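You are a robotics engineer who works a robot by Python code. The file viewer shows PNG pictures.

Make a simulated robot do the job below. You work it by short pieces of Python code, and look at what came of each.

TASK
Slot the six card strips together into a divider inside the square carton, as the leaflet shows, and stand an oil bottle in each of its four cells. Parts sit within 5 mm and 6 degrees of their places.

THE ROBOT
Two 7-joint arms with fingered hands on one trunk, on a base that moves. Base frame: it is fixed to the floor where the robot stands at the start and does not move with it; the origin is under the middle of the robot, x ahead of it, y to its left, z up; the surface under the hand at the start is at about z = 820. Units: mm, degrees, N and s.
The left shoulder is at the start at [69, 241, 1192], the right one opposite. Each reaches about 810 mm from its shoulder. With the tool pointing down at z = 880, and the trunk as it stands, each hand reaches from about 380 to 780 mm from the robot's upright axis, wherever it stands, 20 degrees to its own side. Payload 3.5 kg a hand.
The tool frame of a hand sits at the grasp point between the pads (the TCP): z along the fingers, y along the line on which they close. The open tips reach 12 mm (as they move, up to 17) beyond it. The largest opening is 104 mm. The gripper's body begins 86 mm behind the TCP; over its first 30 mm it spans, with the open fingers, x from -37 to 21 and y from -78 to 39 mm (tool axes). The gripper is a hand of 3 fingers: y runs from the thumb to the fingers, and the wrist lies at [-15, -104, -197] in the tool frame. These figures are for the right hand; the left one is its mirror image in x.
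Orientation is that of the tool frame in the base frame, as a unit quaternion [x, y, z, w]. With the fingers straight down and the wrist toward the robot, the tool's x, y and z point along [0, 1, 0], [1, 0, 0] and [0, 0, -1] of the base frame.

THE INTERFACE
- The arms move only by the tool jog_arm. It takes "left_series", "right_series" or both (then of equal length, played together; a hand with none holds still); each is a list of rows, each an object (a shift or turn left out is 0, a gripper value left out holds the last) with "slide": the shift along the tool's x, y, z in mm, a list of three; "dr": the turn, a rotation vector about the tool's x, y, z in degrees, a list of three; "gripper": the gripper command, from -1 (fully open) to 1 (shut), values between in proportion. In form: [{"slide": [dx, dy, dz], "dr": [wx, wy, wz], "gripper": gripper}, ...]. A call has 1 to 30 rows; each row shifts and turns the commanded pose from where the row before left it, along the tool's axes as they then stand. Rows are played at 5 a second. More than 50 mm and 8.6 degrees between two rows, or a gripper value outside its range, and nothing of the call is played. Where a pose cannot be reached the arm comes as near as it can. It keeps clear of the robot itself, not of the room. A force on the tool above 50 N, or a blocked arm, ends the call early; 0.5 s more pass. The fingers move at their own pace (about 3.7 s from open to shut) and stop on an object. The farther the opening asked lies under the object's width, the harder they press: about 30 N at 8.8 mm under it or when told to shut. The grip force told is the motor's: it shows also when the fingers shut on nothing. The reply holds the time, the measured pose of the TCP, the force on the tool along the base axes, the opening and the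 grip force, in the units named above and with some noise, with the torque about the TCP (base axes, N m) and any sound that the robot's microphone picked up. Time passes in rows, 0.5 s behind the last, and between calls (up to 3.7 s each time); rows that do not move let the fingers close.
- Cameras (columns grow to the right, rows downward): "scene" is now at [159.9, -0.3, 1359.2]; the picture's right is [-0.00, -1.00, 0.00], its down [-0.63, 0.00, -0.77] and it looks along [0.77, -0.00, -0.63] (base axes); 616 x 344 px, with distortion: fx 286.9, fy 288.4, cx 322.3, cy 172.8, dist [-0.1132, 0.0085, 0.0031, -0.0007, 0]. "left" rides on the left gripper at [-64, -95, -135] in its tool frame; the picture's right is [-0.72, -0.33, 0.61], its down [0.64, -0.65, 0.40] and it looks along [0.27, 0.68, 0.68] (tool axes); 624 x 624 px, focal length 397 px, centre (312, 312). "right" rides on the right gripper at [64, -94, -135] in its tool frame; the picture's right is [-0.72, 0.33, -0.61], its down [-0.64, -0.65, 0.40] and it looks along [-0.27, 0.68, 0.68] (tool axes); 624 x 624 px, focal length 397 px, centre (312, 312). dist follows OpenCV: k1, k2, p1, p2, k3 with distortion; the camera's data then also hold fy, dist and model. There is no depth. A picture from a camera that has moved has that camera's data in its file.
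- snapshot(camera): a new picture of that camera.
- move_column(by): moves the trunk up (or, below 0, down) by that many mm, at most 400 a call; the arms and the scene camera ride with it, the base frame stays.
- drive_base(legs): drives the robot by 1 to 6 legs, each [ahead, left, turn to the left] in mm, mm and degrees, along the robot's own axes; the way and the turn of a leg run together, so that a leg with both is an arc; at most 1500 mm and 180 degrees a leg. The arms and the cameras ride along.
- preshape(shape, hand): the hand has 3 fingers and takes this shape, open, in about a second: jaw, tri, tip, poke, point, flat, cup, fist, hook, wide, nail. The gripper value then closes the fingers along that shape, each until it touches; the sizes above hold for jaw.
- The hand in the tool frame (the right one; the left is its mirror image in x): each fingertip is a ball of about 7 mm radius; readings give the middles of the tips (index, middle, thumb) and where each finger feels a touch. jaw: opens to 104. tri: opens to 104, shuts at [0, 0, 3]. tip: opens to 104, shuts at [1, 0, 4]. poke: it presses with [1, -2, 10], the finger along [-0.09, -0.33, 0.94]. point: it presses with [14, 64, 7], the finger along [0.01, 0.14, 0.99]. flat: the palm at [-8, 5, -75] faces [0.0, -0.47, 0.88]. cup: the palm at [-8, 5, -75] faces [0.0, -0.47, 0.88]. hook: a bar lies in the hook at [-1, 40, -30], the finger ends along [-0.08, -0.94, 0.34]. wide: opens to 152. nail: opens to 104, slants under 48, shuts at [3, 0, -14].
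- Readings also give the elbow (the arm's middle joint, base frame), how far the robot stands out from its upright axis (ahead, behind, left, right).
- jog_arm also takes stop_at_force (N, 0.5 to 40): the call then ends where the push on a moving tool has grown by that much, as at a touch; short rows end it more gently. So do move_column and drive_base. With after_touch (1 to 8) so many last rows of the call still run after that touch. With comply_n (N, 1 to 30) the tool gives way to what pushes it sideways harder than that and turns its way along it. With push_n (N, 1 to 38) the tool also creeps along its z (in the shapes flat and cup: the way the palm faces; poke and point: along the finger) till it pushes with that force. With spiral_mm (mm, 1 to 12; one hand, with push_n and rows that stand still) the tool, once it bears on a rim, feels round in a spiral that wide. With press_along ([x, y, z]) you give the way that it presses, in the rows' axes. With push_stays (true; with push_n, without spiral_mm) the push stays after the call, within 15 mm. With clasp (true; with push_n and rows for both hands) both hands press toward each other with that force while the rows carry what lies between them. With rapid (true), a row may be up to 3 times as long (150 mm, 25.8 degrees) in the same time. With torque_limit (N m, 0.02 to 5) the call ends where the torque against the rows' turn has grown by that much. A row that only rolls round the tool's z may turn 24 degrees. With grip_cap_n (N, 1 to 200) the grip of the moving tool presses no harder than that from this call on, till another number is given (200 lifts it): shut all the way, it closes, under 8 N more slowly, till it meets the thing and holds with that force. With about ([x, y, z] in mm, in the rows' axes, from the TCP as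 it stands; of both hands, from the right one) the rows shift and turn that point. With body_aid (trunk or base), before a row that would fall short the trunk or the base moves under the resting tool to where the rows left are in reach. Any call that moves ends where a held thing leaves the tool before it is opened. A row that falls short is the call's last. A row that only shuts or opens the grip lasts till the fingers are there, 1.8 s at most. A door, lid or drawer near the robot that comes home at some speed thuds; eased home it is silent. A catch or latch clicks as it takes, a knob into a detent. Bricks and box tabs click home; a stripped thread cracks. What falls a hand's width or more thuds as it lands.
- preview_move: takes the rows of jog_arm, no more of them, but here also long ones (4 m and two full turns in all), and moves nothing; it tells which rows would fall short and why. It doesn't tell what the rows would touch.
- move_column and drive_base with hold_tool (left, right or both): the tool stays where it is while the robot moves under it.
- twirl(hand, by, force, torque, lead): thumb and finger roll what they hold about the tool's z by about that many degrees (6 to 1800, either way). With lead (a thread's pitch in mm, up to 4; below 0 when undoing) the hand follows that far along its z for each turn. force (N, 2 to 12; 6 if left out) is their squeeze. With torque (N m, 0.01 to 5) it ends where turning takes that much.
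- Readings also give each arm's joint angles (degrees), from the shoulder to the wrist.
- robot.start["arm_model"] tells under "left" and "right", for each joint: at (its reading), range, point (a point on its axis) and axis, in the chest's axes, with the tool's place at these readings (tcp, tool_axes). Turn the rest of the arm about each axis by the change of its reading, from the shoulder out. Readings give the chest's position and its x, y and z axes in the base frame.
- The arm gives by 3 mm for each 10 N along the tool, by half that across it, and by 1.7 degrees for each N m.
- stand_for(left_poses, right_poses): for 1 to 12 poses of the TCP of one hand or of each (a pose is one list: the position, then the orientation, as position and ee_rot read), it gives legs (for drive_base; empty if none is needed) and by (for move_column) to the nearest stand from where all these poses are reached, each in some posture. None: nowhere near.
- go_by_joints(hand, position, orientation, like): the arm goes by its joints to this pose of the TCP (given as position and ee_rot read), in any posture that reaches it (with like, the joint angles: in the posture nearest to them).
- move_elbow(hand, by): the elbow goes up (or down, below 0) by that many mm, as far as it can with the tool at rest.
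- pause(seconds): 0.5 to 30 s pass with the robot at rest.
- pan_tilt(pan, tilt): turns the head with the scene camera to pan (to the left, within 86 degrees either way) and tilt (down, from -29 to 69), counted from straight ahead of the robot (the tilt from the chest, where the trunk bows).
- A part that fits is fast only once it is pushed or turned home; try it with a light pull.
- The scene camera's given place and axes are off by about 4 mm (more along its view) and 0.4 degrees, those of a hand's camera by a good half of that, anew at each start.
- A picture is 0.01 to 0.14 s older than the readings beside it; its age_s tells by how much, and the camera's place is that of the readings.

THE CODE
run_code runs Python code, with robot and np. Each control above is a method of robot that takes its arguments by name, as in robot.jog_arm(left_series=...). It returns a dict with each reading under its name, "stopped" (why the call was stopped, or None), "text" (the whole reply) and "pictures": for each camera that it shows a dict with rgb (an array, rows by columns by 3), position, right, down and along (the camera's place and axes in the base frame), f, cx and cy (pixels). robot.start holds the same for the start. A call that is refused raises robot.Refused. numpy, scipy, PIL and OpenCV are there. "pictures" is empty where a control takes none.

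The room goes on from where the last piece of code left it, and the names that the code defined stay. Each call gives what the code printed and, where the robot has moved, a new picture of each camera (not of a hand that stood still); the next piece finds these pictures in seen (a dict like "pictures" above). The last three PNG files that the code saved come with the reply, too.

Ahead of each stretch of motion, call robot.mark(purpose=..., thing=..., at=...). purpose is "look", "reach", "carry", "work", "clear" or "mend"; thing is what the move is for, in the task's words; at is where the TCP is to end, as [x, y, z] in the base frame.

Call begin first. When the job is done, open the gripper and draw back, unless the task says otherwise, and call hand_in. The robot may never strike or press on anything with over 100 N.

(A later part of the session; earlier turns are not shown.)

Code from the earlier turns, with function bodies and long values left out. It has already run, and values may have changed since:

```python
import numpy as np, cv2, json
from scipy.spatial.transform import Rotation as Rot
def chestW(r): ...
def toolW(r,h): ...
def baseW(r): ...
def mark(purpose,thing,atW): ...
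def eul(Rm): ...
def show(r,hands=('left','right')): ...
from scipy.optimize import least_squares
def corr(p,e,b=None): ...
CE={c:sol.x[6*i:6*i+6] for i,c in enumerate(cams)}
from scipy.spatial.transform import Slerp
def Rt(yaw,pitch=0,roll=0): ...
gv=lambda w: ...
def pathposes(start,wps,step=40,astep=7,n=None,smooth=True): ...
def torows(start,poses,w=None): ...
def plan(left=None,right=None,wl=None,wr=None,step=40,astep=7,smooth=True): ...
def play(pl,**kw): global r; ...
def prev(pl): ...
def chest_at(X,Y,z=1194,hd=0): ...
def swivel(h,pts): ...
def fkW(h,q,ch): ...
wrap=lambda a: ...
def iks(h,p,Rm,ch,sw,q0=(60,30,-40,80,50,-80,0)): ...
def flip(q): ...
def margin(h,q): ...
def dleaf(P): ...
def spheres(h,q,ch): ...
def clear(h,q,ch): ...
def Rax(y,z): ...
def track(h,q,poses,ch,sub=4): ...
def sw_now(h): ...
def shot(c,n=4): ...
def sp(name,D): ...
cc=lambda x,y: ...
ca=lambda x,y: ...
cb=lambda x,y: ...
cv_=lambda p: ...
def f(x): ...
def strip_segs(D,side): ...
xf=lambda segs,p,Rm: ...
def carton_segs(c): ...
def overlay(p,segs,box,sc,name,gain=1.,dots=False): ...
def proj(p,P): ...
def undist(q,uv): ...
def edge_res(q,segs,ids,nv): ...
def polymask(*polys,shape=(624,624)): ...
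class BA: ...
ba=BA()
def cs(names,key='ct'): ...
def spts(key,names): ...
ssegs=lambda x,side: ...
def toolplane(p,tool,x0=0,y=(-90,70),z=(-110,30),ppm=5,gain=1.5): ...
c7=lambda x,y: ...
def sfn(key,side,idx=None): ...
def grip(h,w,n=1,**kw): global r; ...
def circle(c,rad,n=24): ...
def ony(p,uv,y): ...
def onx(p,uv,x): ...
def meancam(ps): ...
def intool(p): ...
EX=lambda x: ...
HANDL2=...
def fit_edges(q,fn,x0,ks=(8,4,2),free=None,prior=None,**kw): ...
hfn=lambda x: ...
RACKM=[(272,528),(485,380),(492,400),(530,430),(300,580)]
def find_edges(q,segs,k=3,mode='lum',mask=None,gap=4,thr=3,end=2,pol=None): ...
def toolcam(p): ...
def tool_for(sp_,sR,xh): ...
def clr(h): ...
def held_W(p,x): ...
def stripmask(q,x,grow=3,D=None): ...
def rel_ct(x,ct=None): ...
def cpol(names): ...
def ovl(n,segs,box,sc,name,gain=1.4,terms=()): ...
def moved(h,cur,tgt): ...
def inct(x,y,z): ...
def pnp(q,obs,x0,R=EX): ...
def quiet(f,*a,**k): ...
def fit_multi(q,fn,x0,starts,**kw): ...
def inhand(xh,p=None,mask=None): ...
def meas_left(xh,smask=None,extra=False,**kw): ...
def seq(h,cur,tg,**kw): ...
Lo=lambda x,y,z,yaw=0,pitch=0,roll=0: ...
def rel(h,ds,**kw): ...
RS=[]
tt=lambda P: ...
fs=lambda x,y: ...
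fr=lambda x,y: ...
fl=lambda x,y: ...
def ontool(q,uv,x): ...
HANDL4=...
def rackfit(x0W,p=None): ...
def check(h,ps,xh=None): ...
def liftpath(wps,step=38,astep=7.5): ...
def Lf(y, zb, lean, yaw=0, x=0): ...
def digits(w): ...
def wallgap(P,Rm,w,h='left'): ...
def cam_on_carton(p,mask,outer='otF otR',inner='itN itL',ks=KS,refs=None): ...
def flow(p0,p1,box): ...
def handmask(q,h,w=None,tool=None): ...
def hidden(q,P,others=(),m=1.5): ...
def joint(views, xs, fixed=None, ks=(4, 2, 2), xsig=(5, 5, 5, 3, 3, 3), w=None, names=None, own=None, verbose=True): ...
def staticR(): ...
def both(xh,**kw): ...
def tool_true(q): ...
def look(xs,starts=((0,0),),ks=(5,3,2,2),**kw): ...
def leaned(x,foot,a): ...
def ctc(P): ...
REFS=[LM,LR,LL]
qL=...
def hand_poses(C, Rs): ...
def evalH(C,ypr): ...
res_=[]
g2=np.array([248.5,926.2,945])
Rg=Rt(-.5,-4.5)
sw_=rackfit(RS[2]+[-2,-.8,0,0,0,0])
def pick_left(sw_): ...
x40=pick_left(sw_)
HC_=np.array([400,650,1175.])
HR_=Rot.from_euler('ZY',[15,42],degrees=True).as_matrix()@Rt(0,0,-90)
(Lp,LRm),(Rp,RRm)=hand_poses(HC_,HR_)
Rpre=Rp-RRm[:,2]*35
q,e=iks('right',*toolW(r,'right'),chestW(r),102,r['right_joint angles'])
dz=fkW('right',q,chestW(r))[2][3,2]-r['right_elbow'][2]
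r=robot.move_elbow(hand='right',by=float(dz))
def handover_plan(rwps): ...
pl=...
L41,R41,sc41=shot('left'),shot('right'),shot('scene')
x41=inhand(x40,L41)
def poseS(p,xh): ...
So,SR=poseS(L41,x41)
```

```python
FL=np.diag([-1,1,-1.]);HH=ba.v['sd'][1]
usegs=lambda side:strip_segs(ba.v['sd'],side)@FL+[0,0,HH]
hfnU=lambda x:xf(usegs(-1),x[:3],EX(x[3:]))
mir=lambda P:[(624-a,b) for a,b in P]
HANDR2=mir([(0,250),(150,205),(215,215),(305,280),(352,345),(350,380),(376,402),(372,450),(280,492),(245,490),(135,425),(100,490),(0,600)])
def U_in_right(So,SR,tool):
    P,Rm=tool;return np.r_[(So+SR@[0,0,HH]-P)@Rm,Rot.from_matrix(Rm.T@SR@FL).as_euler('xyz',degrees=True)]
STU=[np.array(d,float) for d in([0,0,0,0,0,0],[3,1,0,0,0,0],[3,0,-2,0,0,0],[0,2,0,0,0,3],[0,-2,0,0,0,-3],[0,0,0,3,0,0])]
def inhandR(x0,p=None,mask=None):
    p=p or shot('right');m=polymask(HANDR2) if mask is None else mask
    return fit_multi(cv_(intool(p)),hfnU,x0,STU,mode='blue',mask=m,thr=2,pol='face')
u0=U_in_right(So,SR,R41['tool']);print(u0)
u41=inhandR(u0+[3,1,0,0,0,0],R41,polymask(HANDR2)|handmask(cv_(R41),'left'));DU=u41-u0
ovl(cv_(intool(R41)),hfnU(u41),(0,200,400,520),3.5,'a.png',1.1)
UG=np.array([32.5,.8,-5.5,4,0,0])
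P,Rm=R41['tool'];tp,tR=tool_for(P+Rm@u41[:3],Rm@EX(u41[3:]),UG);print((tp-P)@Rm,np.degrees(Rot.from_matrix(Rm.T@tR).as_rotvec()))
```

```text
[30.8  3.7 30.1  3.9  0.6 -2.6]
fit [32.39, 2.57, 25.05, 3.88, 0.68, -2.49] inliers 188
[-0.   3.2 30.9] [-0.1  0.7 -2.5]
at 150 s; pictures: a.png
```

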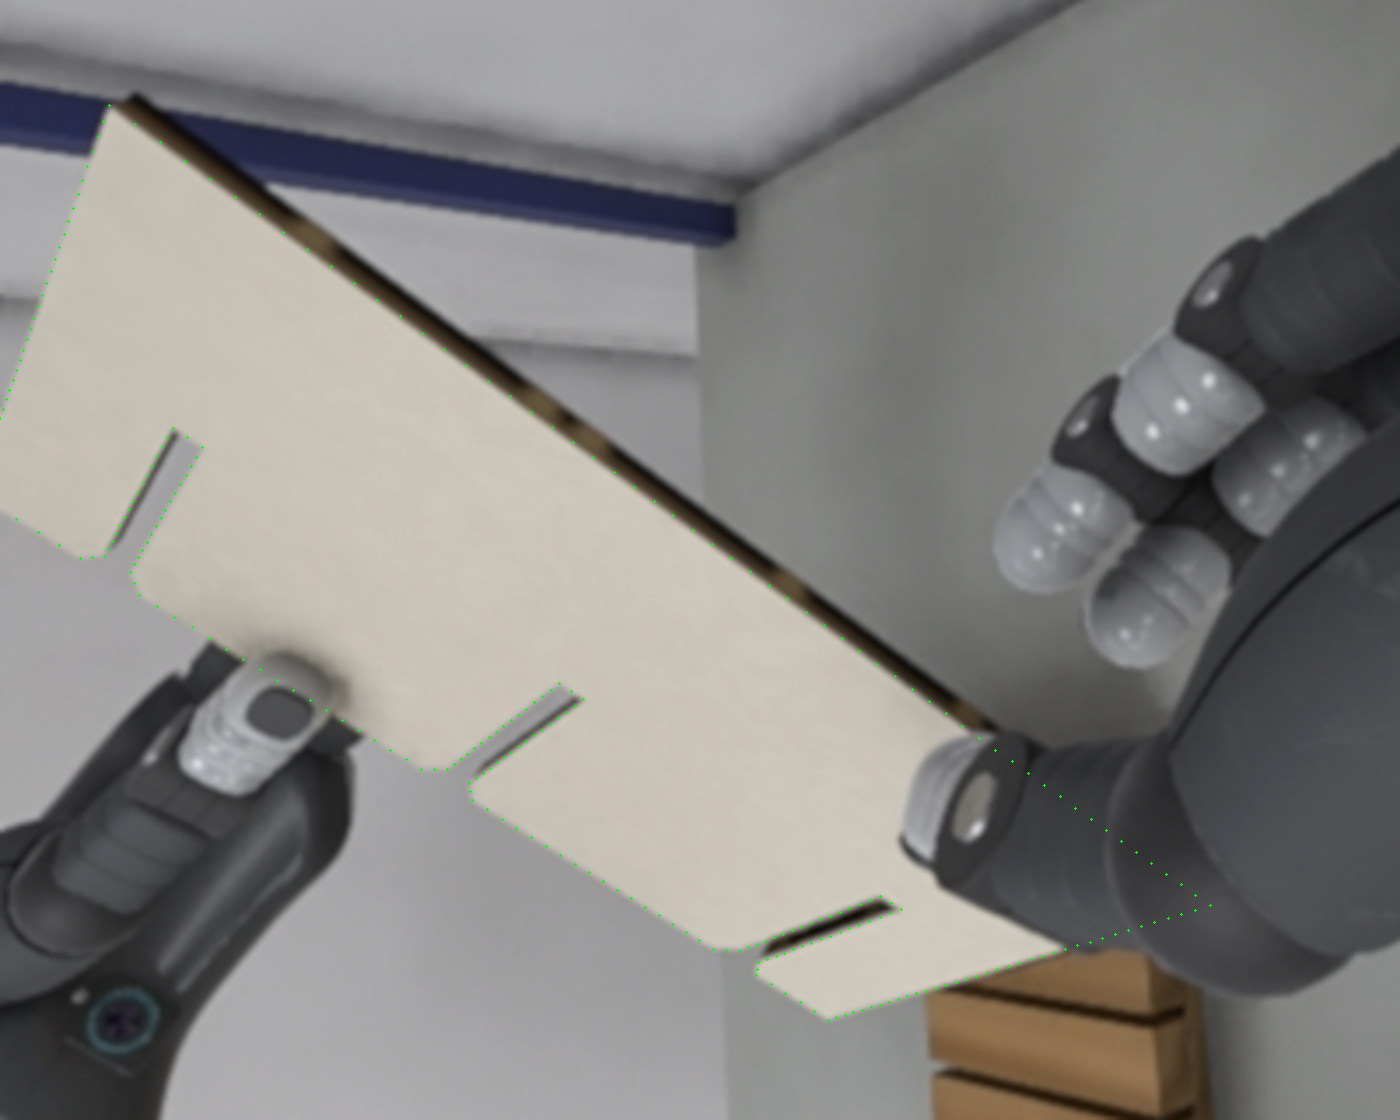

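```python
UG=np.array([32.5,.5,-7.5,4,0,0])
tp,tR=tool_for(P+Rm@u41[:3],Rm@EX(u41[3:]),UG)
play(plan(right=[(tp-tR[:,2]*20,tR),(tp,tR)],step=10))
grip('right',0,n=2)
HANDR3=mir(HANDL2)
R42=shot('right');u42=inhandR(UG,R42,polymask(HANDR3)|handmask(cv_(R42),'left'))
```

```text
t 151.1 stopped None base [-190.7  421.4    0.6] chest [-140.7  419.5 1190.8] bow 8.0
  right [ 393.7  595.3 1150.1] ypr [ 9.7 39.4 86.9] F [ 0.3 -0.2  0.3] T [-13.8  -3.3 -10. ] w 23.8 gf 0.0 q [108.8, 8.6, -103.5, 69.2, 136.7, -20.9, 86.2] elb [ 181.6  164.1 1239.5]
   left_touch [[-6.1, 0.6, 3.9], [11.0, 3.0, 2.7], [-0.1, -1.4, 2.7]]
   right joints allow a turn about the tool's z of [40.0, -50.0]
t 153.0 stopped None base [-190.7  421.4    0.6] chest [-140.7  419.4 1190.8] bow 8.0
  right [ 393.8  595.2 1150.1] ypr [ 9.7 39.4 86.9] F [0.5 0.5 0.3] T [-19.  -11.8  10. ] w 0.3 gf 30.6 q [108.8, 8.6, -103.6, 69.2, 136.7, -20.9, 86.3] elb [ 181.6  164.1 1239.5]
   left_mean force [-0.22, 0.15, -0.1]
   left_touch [[-5.4, 2.8, 4.1], [10.6, 3.4, 2.7], [-0.4, -2.2, 2.5]]
   right_mean force [0.14, -0.05, -0.12]
   right_touch [[6.3, 2.2, 3.1], [-9.2, 2.3, 3.1], [1.0, -2.0, 1.8]]
   right joints allow a turn about the tool's z of [40.0, -50.0]
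  tips [[6.8, 5.7, 4.4], [-8.8, 6.2, 2.9], [1.0, -7.0, 1.7]]
fit [31.97, -0.63, -6.91, 3.69, 0.19, 0.93] inliers 234
at 153 s; pictures: scene, right
```

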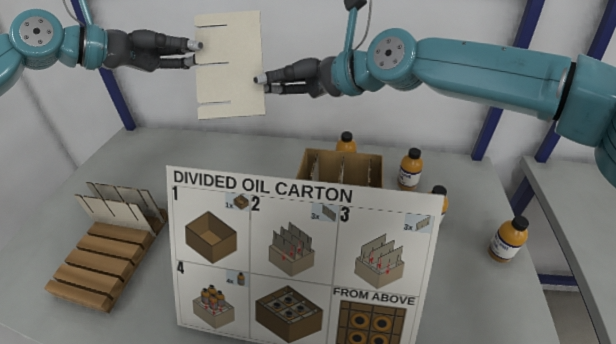

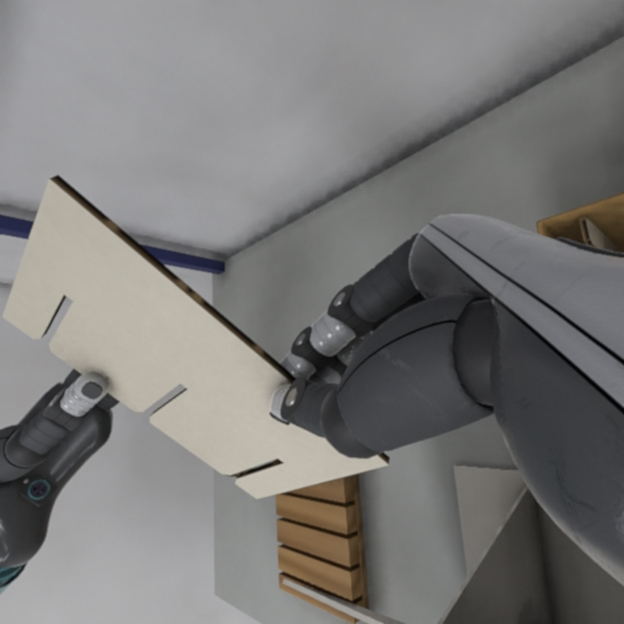

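```python
def Up(x,y,zb,yaw=0,lean=0,roll=0):  # upper strip by its bottom edge centre; pose of its top edge centre
    Rm=Rt(ba.v['ct'][2]+yaw,lean,roll);return np.r_[inct(x,y,zb)-Rm@[0,0,HH],eul(Rm)]
VIEWL=(np.array([458,700,1035.]),Rt(-60))
def mid(Ra,Rb,t):return Slerp([0,1],Rot.from_matrix([Ra,Rb]))(t).as_matrix()
def after_handover(u,t_):
    pL,RL=toolW(r,'left');pR,RR=toolW(r,'right');tp,tR=tool_for(t_[:3],Rt(*t_[3:]),u)
    psL=[(pL-RL[:,2]*d,RL) for d in(5,16,32)];psR=[(pR-RR[:,2]*d,RR) for d in(1,4,10)]
    b=pathposes(psR[-1],[(np.array([tp[0]*.6+pR[0]*.4,490,1130]),mid(RR,tR,.5)),(tp+[0,0,35],tR),(tp,tR)],step=25,astep=7)
    psL+=pathposes(psL[-1],[(np.array([435,765,1130.]),mid(RL,VIEWL[1],.5)),VIEWL],n=len(b));psR+=b
    c=min(check('left',psL),check('right',psR,u));G=np.array([[a,0,b] for a in np.linspace(-88.5,88.5,9) for b in np.linspace(0,110,5)])@EX(u[3:]).T+u[:3];ds=[];zs=[]
    for q,(p,Rm) in zip(track('left',r['left_joint angles'],psL,chestW(r)),psR):
        Gw=G@Rm.T+p;zs.append(int(Gw[:,2].min()));ds.append(int(min(np.linalg.norm(Gw[:,None]-S[None],axis=2).min()-rad for S,rad in spheres('left',q,chestW(r)).values())))
    print('strip to left hand',ds,'lowest',zs)
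    return c,min(ds[3:]),{'left_series':torows((pL,RL),psL),'right_series':torows((pR,RR),psR)}
c,d,pl=after_handover(u42+[0,0,0,1,0,0],Up(.4,-.6,12));prev(pl)
if c>40 and d>20:
    grip('left',15)
    mark("carry","fourth card strip",[428,430,908]);play(pl);clr('left');clr('right')
    R43=shot('right');u43=inhandR(u42,R43,polymask(HANDR3))
```

```text
leaflet clearance [150, 152, 157, 160, 167, 164, 162, 161, 161, 161, 161, 159, 157, 151, 146, 141, 136, 129, 122] joint margin [39, 38, 36, 34, 29, 26, 25, 24, 25, 26, 27, 20, 17, 18, 22, 27, 33, 38, 41] end swivel 89
leaflet clearance [80, 81, 82, 79, 77, 80, 85, 93, 103, 114, 125, 135, 138, 137, 134, 130, 122, 110, 100] joint margin [27, 27, 27, 28, 29, 31, 33, 33, 32, 31, 29, 26, 23, 21, 18, 15, 11, 9, 8] end swivel 150
strip to left hand [3, 15, 35, 38, 47, 54, 60, 69, 83, 99, 111, 118, 124, 130, 135, 137, 135, 125, 119] lowest [1108, 1108, 1108, 1102, 1086, 1072, 1059, 1047, 1036, 1026, 1015, 1004, 994, 986, 979, 975, 968, 948, 936]
every row is in reach
left fingertips at the last pose, as now bent (base frame): [[1712.0, 95.0, 1030.0], [1726.0, 86.0, 1030.0], [1724.0, 102.0, 1031.0]]
right fingertips at the last pose, as now bent (base frame): [[1485.0, -22.0, 1036.0], [1472.0, -30.0, 1037.0], [1474.0, -14.0, 1037.0]]
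t 154.6 stopped None base [-190.7  421.4    0.6] chest [-140.7  419.4 1190.8] bow 8.0
  left [ 409.7  705.8 1200.5] ypr [ 21.7  42.  -85.4] F [-0.3 -0.4  0. ] T [ 19.   11.8 -20. ] w 13.4 gf 0.1 q [115.4, 70.4, -97.3, 92.3, 123.7, -40.4, 93.2] elb [   1.2  936.5 1225.2]
   left_mean force [0.14, 0.09, -0.01]
   right_mean force [-0.04, -0.11, -0.16]
   right_touch [[5.1, 2.7, 2.9], [-9.3, 2.4, 3.3], [1.2, -1.9, 3.3]]
   left joints allow a turn about the tool's z of [40.0, -80.0]
  tips [[-6.4, 14.2, 3.3], [11.0, 13.8, 3.9], [-0.9, -16.4, 3.1]]
Traceback (most recent call last):
  File "code77", line 19, in <module>
    mark("carry","fourth card strip",[428,430,908]);play(pl);clr('left');clr('right')
                                                    ~~~~^^^^
  File "code14", line 31, in play
    r=robot.jog_arm(**{k:v[i:i+30] for k,v in pl.items()},**kw)
Refused: row 5 steps farther than a row can; nothing moved
at 155 s; pictures: scene, left
```

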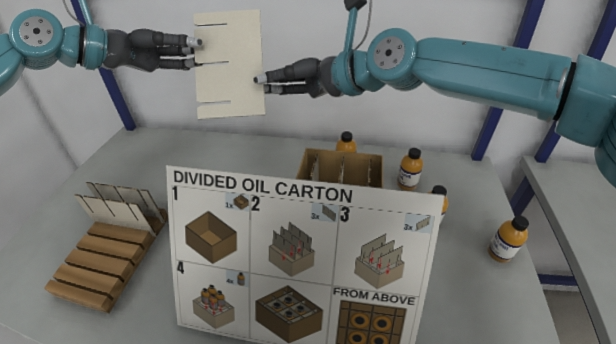

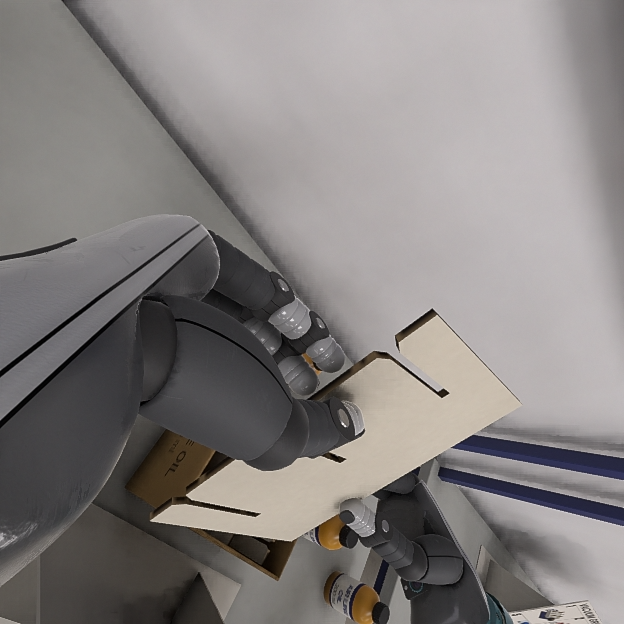

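```python
def after_handover(u,t_,view=None):
    view=view or VIEWL
    pL,RL=toolW(r,'left');pR,RR=toolW(r,'right');tp,tR=tool_for(t_[:3],Rt(*t_[3:]),u)
    psL=[(pL-RL[:,2]*d,RL) for d in(5,16,32)];psR=[(pR-RR[:,2]*d,RR) for d in(1,4,10)]
    wR=[(np.array([tp[0]*.6+pR[0]*.4,490,1130]),mid(RR,tR,.5)),(tp+[0,0,35],tR),(tp,tR)];wL=[(np.array([435,765,1130.]),mid(RL,view[1],.5)),view]
    n=max(len(pathposes(psR[-1],wR,step=25,astep=7)),len(pathposes(psL[-1],wL,step=40,astep=8)))
    psL+=pathposes(psL[-1],wL,n=n);psR+=pathposes(psR[-1],wR,step=25,n=n)
    c=min(check('left',psL),check('right',psR,u));G=np.array([[a,0,b] for a in np.linspace(-88.5,88.5,9) for b in np.linspace(0,110,5)])@EX(u[3:]).T+u[:3];ds=[];zs=[]
    for q,(p,Rm) in zip(track('left',r['left_joint angles'],psL,chestW(r)),psR):
        Gw=G@Rm.T+p;zs.append(int(Gw[:,2].min()));ds.append(int(min(np.linalg.norm(Gw[:,None]-S[None],axis=2).min()-rad for S,rad in spheres('left',q,chestW(r)).values())))
    print('strip to left hand',ds,'lowest',zs)
    return c,min(ds[3:]),{'left_series':torows((pL,RL),psL),'right_series':torows((pR,RR),psR)}
u43=inhandR(u42,None,polymask(HANDR3)|handmask(cv_(R42),'left'))
c,d,pl=after_handover(u43,Up(.4,-.6,12))
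if c>40 and d>20:
    play(pl);clr('left');clr('right')
    R43=shot('right');u43=inhandR(u43,R43,polymask(HANDR3))
```

```text
fit [32.13, -1.1, -7.0, 4.85, 0.45, -0.09] inliers 232
leaflet clearance [150, 152, 157, 160, 166, 166, 163, 162, 161, 161, 161, 161, 160, 159, 157, 151, 147, 143, 139, 135, 128, 122] joint margin [39, 38, 36, 34, 30, 27, 26, 25, 24, 25, 25, 26, 24, 19, 17, 18, 21, 25, 30, 34, 39, 41] end swivel 89
leaflet clearance [81, 81, 82, 80, 78, 79, 82, 88, 95, 103, 112, 121, 130, 138, 138, 137, 135, 132, 127, 120, 108, 100] joint margin [27, 27, 27, 27, 29, 30, 32, 33, 32, 32, 31, 29, 27, 25, 23, 20, 18, 15, 13, 10, 9, 8] end swivel 151
strip to left hand [3, 14, 35, 38, 45, 51, 56, 62, 70, 82, 95, 106, 114, 119, 124, 130, 134, 136, 137, 133, 124, 119] lowest [1107, 1107, 1108, 1103, 1090, 1078, 1066, 1056, 1046, 1037, 1028, 1019, 1010, 1001, 993, 986, 981, 976, 972, 964, 946, 936]
t 159.5 stopped None base [-190.7  421.4    0.6] chest [-141.6  421.6 1192.7] bow 7.9
  left [ 458.3  700.8 1034.5] ypr [-59.8  -0.1   0. ] F [0.2 0.3 0.5] T [  2.   22.3 -10. ] w 13.4 gf 0.0 q [102.2, 34.6, -89.9, 43.2, 120.3, -71.7, -55.2] elb [ 142.7  810.8 1206.5]
  right [ 431.4  429.9 1038.2] ypr [-0.9 -5.  -0.5] F [-0.3 -0.6  0.2] T [ 11.8 -19.  -10. ] w 0.4 gf 30.0 q [120.5, 3.1, -116.9, 75.5, 75.7, -60.4, 81.7] elb [ 164.7  189.6 1295.4]
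   right_touch [[6.9, 2.1, 2.9], [-9.9, 2.3, 3.1], [1.2, -2.5, 3.0]]
   left joints allow a turn about the tool's z of [10.0, -150.0]
   right joints allow a turn about the tool's z of [50.0, -90.0]
left swivel 88.9 {'upper': 155, 'fore': 127, 'wrist': 195, 'hand': 164, 'cam': 121, 'fing': 159}
right swivel 123.4 {'upper': 217, 'fore': 122, 'wrist': 112, 'hand': 109, 'cam': 99, 'fing': 107}
fit [32.1, -0.62, -6.2, 5.24, -0.53, 0.38] inliers 233
at 159 s; pictures: scene, right, left
```

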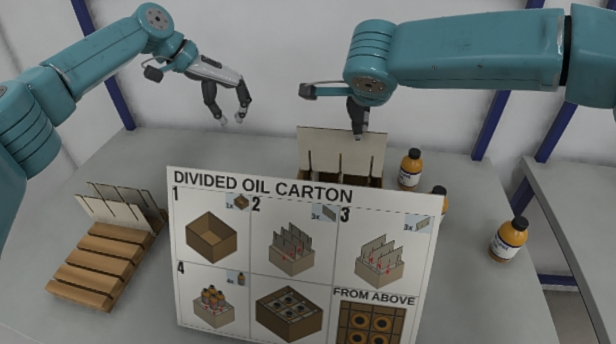

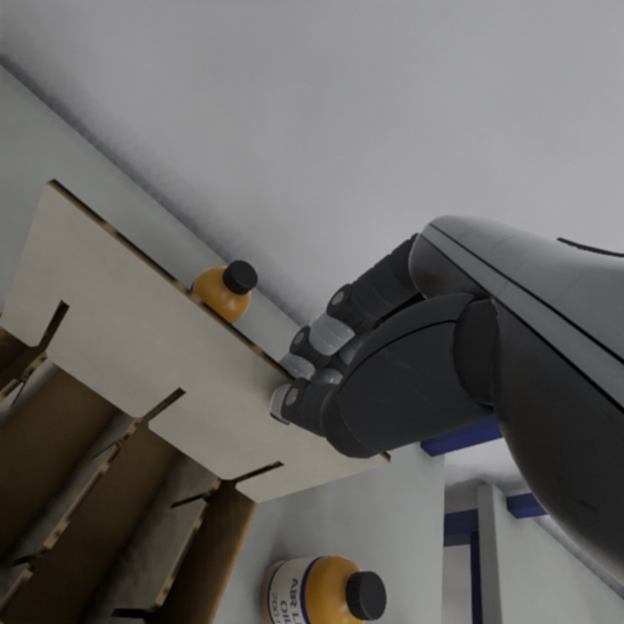

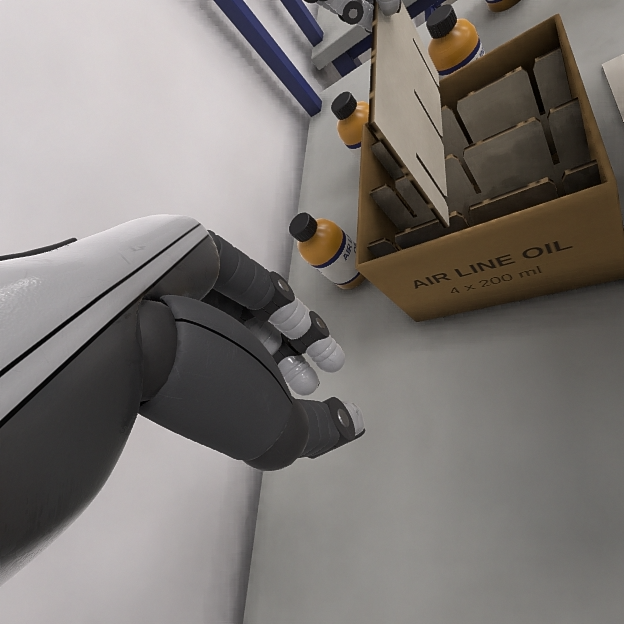

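```python
def U2S(u):Rm=Rt(*u[3:]);return np.r_[u[:3]+Rm@[0,0,HH],u[3],u[4],u[5]+180]
def S2U(x):Rm=Rt(*x[3:]);return np.r_[x[:3]+Rm@[0,0,HH],x[3],x[4],x[5]-180]
OWN2={'left':polymask(HANDL4),'right':polymask(HANDR3)};NM2={'left':('otF otR obL ovFL','itN itL'),'right':('otR','')}
def stW(p):return corr(p,CE[p['cam']],ba.v['st2'])
qLs=stW(shot('left'));qR=stW(R43);qt=cv_(intool(R43))
def U_from(q,u):
    P,M=tool_true(q);return np.r_[P+M@u[:3],eul(M@EX(u[3:]))]
cu=U_from(qR,u43);print(cu)
(qLs,qR),(xs,)=joint([(qLs,1.2),(qR,1.2)],[U2S(cu)],ks=(8,5,3,2,2),own=OWN2,names=NM2);cu=S2U(xs)
def tops(x):return [s_ for sd_ in(-1,1) for s_ in ssegs(x,sd_)[[1,2,6,7,8,12,13,14,18,19]]]
def showU(qL,qR,us):
    S=cs('otF otR itN itL obL')(ba.v)+[s_ for x in REFS[:3] for s_ in tops(x)]+[s_ for u in us for s_ in ssegs(U2S(u),-1)]
    ovl(qL,S,(344,0,624,330),4.5,'a.png',1.6);ovl(qR,S,(0,290,400,624),4,'b.png',2.2)
showU(qLs,qR,[cu])
```

```text
[ 433.3  462.2 1045.    -1.5    0.4   -1. ]
views [-2.61, -4.17, 1.84, -0.46, 0.17, 0.33, -3.28, -3.05, 2.03, -0.06, 0.25, -0.02] n [107, 82, 137, 94, 72, 55, 24, 113, 51, 52, 0] med 0.23
strip [435.54, 463.25, 933.57, -1.47, 0.18, 179.32]
corners in carton (slotted -,+ ; plain -,+): [[8.3, 89.3, 7.8], [6.1, -87.5, 9.9], [8.6, 90.6, 117.7], [6.5, -86.2, 119.8]] inner half 89.13
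at 159 s; pictures: a.png, b.png
```

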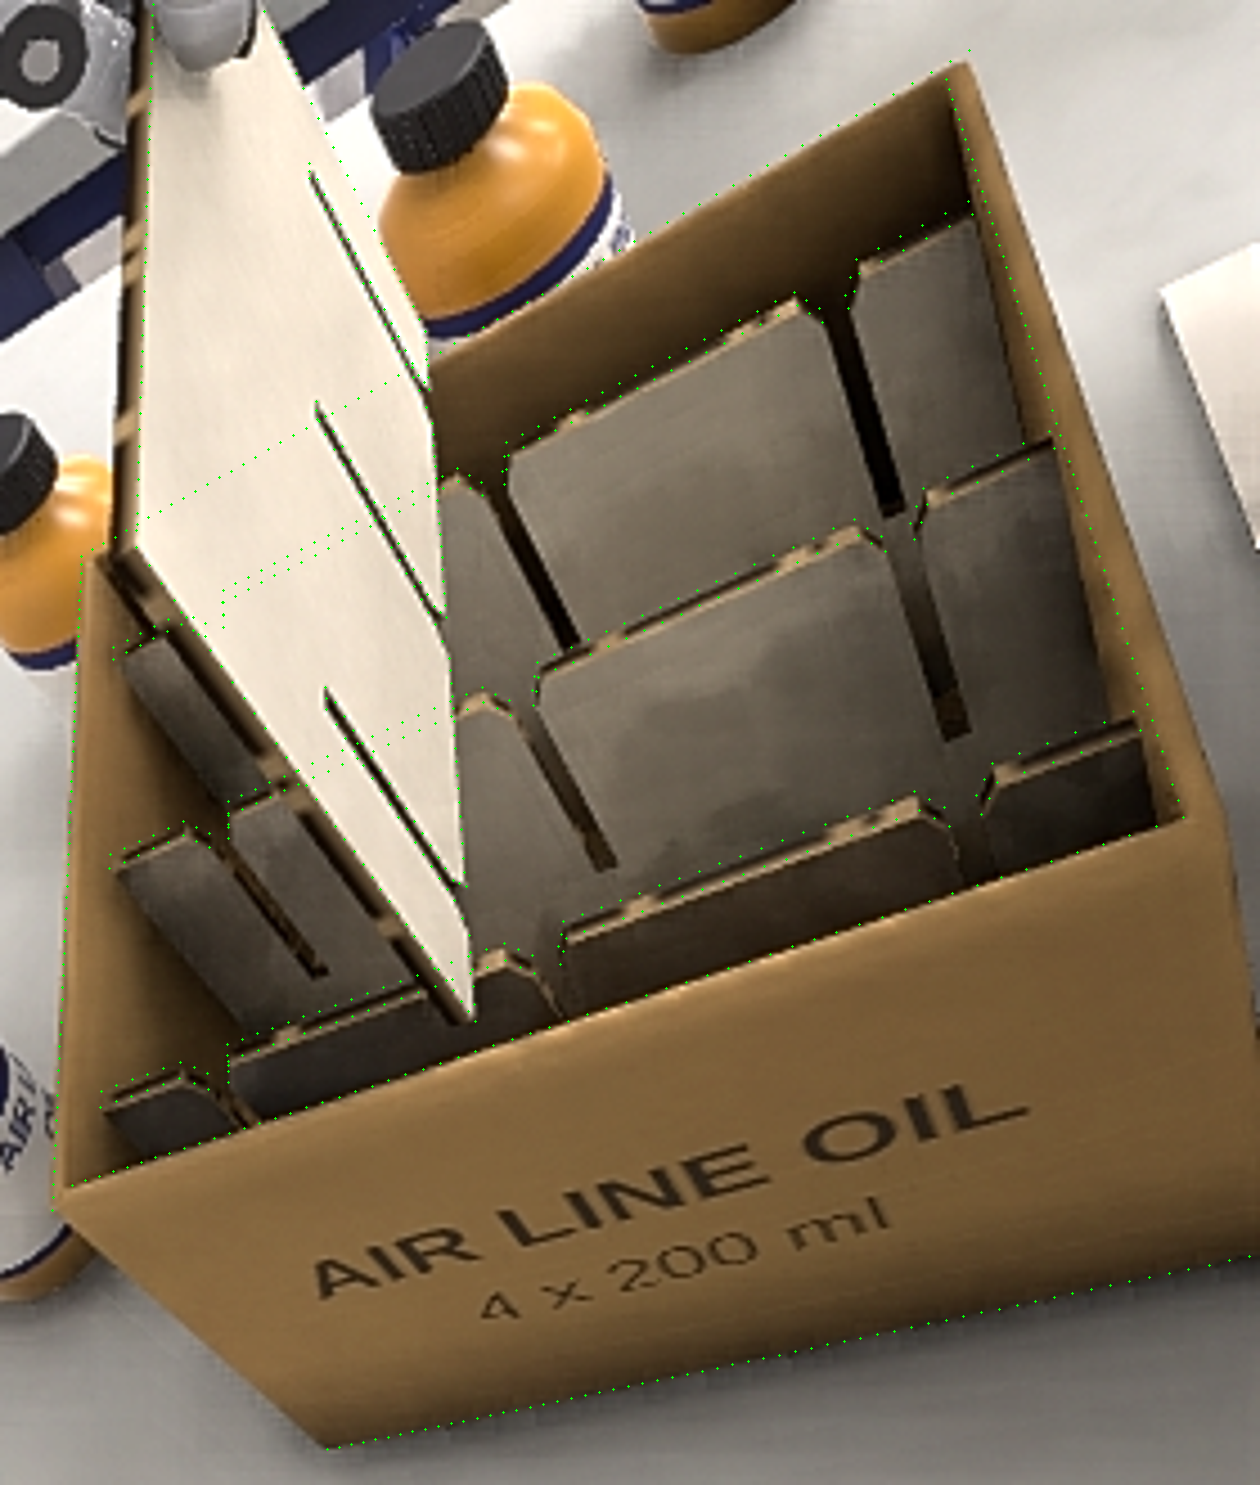

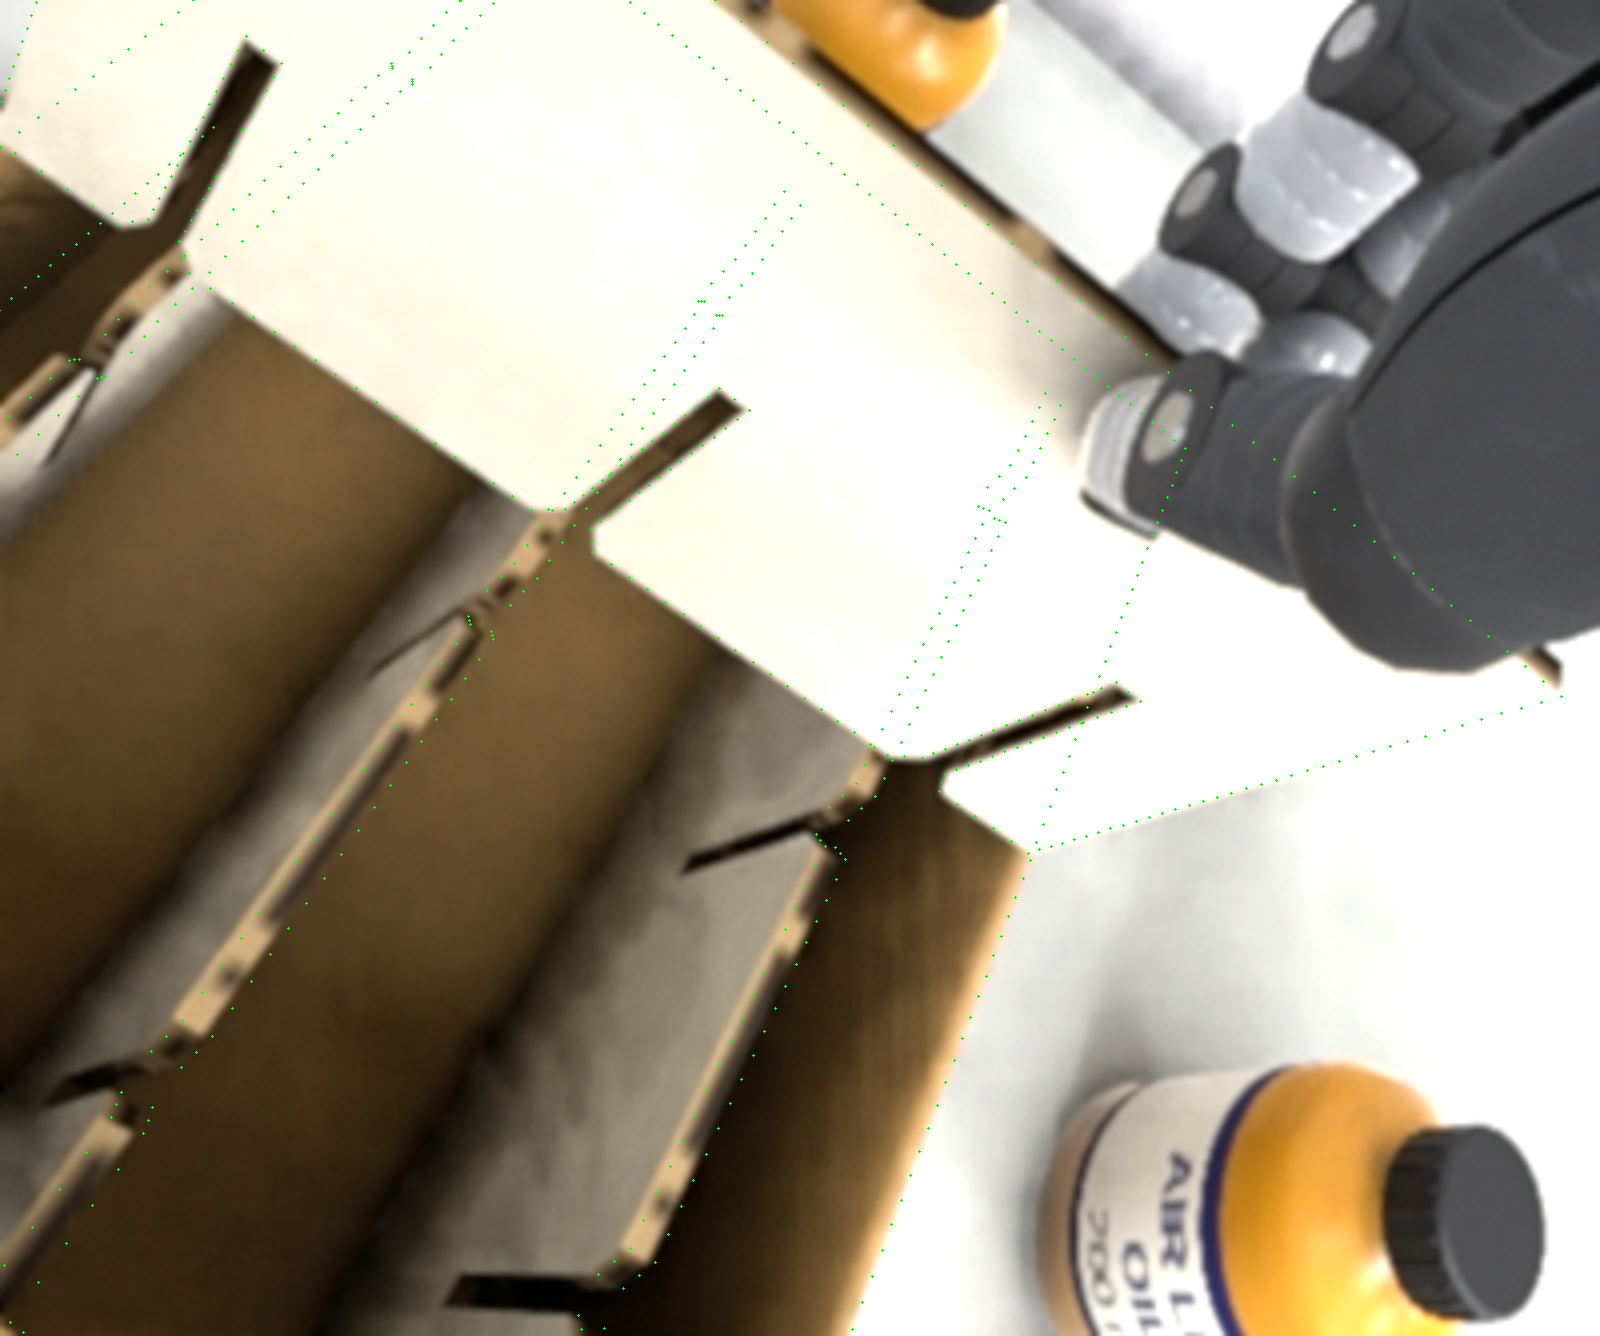

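```python
TOPI=[1,7,13,19];SLOTI=[3,4,5,9,10,11,15,16,17]
def joint(views,xs,fixed=None,ks=(4,2,2),xsig=(5,5,5,3,3,3),w=None,names=None,own=None,verbose=True,skip=(),ctfree=False):
    global EDG
    fixed=REFS if fixed is None else fixed;nv=len(views);xs=np.array(xs,float).reshape(-1,6);z=np.r_[np.zeros(6*nv),xs.ravel(),0,0];z0=z.copy()
    sig=np.r_[np.concatenate([np.array([2,2,2,.15,.15,.15])*v[1] for v in views]),(np.ones((len(xs),6))*np.array(xsig)).ravel(),[1,.5] if ctfree else [1e-3,1e-3]]
    ms=[(own or OWN2)[v[0]['cam']]|(handmask(v[0],'left' if v[0]['cam']=='right' else 'right',w) if len(v)<3 else False) for v in views]
    ctv=lambda z:{'ct':ba.v['ct']+[0,0,0,z[-2],0,0,z[-1]]}
    for k in ks:
        E=[];EDG=[[] for v in views];allx=list(z[6*nv:-2].reshape(-1,6))+list(fixed);PR=[(x[:3],Rt(*x[3:])) for x in allx]
        for i,v in enumerate(views):
            q=corr(v[0],z[6*i:6*i+6]);m=ms[i];wt=1 if q['cam']=='left' else .8;use=[j for j in range(len(allx)) if (i,j) not in skip]
            for nm,mode in zip((names or NM2)[q['cam']],('sat','red')):
                if nm:
                    S=cs(nm)(ctv(z));ids,uv=find_edges(q,S,k=k,mode=mode,mask=lambda P,u:m[int(u[1]),int(u[0])] or (P[2]>920 and hidden(q,P,[PR[j] for j in use])),pol=cpol(nm),gap=6);E.append((i,'c',nm,ids,undist(q,uv),wt*(.6 if mode=='sat' else 1)));EDG[i].append(uv)
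            for j in use:
                x=allx[j];n_=PR[j][1][:,1];dn=(q['position']-x[:3])@n_;side=np.sign(dn);oth=[PR[a] for a in use if a!=j];low=abs(x[5])<90
                mk=lambda P,u:m[int(u[1]),int(u[0])] or P[2]<852 or hidden(q,P,oth)
                if low:
                    S=ssegs(x,-1);ids,uv=find_edges(q,S[TOPI],k=k,mode='red',mask=mk,pol=[-n_]*4,gap=4,thr=3);E.append((i,j,-1,np.array(TOPI)[ids],undist(q,uv),wt));EDG[i].append(uv)
                if abs(dn)>25:
                    S=ssegs(x,side);ids,uv=find_edges(q,S,k=k,mode='blue',mask=mk,pol='face',gap=4,thr=2)
                    ok=np.isin(ids,SLOTI) if low else np.ones(len(ids),bool) if S[:,:,2].max()>935 else ids!=21;E.append((i,j,side,ids[ok],undist(q,uv[ok]),wt));EDG[i].append(uv[ok])
        FS={(j,sd_):ssegs(allx[j],sd_) for j in range(len(xs),len(allx)) for sd_ in(-1,1)};B0={sd_:strip_segs(ba.v['sd'],sd_) for sd_ in(-1,1)}
        def f(z):
            qs=[corr(v[0],z[6*i:6*i+6]) for i,v in enumerate(views)];CS=carton_segs(ctv(z)['ct']);S=dict(FS)
            for j in range(len(xs)):
                x=z[6*(nv+j):6*(nv+j+1)];Rm=Rt(*x[3:])
                for sd_ in(-1,1):S[j,sd_]=xf(B0[sd_],x[:3],Rm)
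            return np.r_[np.concatenate([wt*edge_res(qs[i],[CS[a] for a in sd_.split()] if j=='c' else S[j,sd_],ids,n) for i,j,sd_,ids,n,wt in E]),.7*(z-z0)/sig]
        o=least_squares(f,z,loss='soft_l1',f_scale=.3,max_nfev=25,x_scale=sig);z=o.x
    X=z[6*nv:-2].reshape(-1,6)
    if verbose:
        print('views',np.round(z[:6*nv],2).tolist(),'ct',np.round(z[-2:],2).tolist(),'n',[len(e[3]) for e in E],'med',round(float(np.median(np.abs(o.fun))),2))
        for x in X:print('strip',np.round(x,2).tolist());rel_ct(x)
    if ctfree:ba.v['ct']=ctv(z)['ct']
    return [corr(v[0],z[6*i:6*i+6]) for i,v in enumerate(views)],X
qLold=qL;L43=shot('left');ba.v['ct'][3]=186.3;ba.v['ct'][6]=4.
ls=[1,2,.5,1,.1,.05];R0_=[np.r_[x[:4],0,0] for x in REFS]
(qLs,qR,_),X=joint([(stW(L43),1.2),(stW(R43),1.2),(qLold,1,0)],R0_+[U2S(U_from(stW(R43),u43))],fixed=[],xsig=[ls,ls,ls,[5,5,5,3,3,3]],ks=(7,5,3,2,2),skip=[(2,3)],ctfree=True);cu=S2U(X[3]);REFS=list(X[:3])
showU(qLs,qR,[cu])
```

```text
views [-2.37, -2.61, 0.45, -0.26, 0.12, 0.29, -2.24, -2.03, 1.41, 0.09, 0.11, 0.16, 0.36, -0.33, -1.68, -0.05, -0.0, 0.03] ct [0.88, -0.3] n [89, 68, 34, 58, 26, 36, 45, 12, 175, 20, 41, 24, 29, 34, 0, 0, 147, 77, 85, 18, 21, 17, 19, 30, 33] med 0.1
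strip [427.35, 463.05, 915.48, -90.66, -0.01, 0.0]
corners in carton (slotted -,+ ; plain -,+): [[-89.4, 0.4, -9.3], [87.4, 0.8, -9.3], [-89.4, 0.4, -119.2], [87.4, 0.8, -119.2]] inner half 89.15
strip [427.46, 398.12, 915.06, -91.04, -0.01, -0.0]
corners in carton (slotted -,+ ; plain -,+): [[-88.4, -63.9, -9.7], [88.4, -64.7, -9.7], [-88.4, -63.9, -119.6], [88.4, -64.7, -119.6]] inner half 89.15
strip [428.82, 526.47, 915.44, -90.39, -0.03, -0.02]
corners in carton (slotted -,+ ; plain -,+): [[-88.8, 63.4, -9.3], [88.0, 64.6, -9.3], [-88.8, 63.4, -119.2], [88.0, 64.6, -119.2]] inner half 89.15
strip [435.13, 462.96, 933.81, -1.61, 0.18, 179.2]
corners in carton (slotted -,+ ; plain -,+): [[8.1, 89.0, 7.8], [5.5, -87.8, 10.3], [8.4, 90.5, 117.7], [5.9, -86.3, 120.2]] inner half 89.15
at 159 s; pictures: a.png, b.png
```

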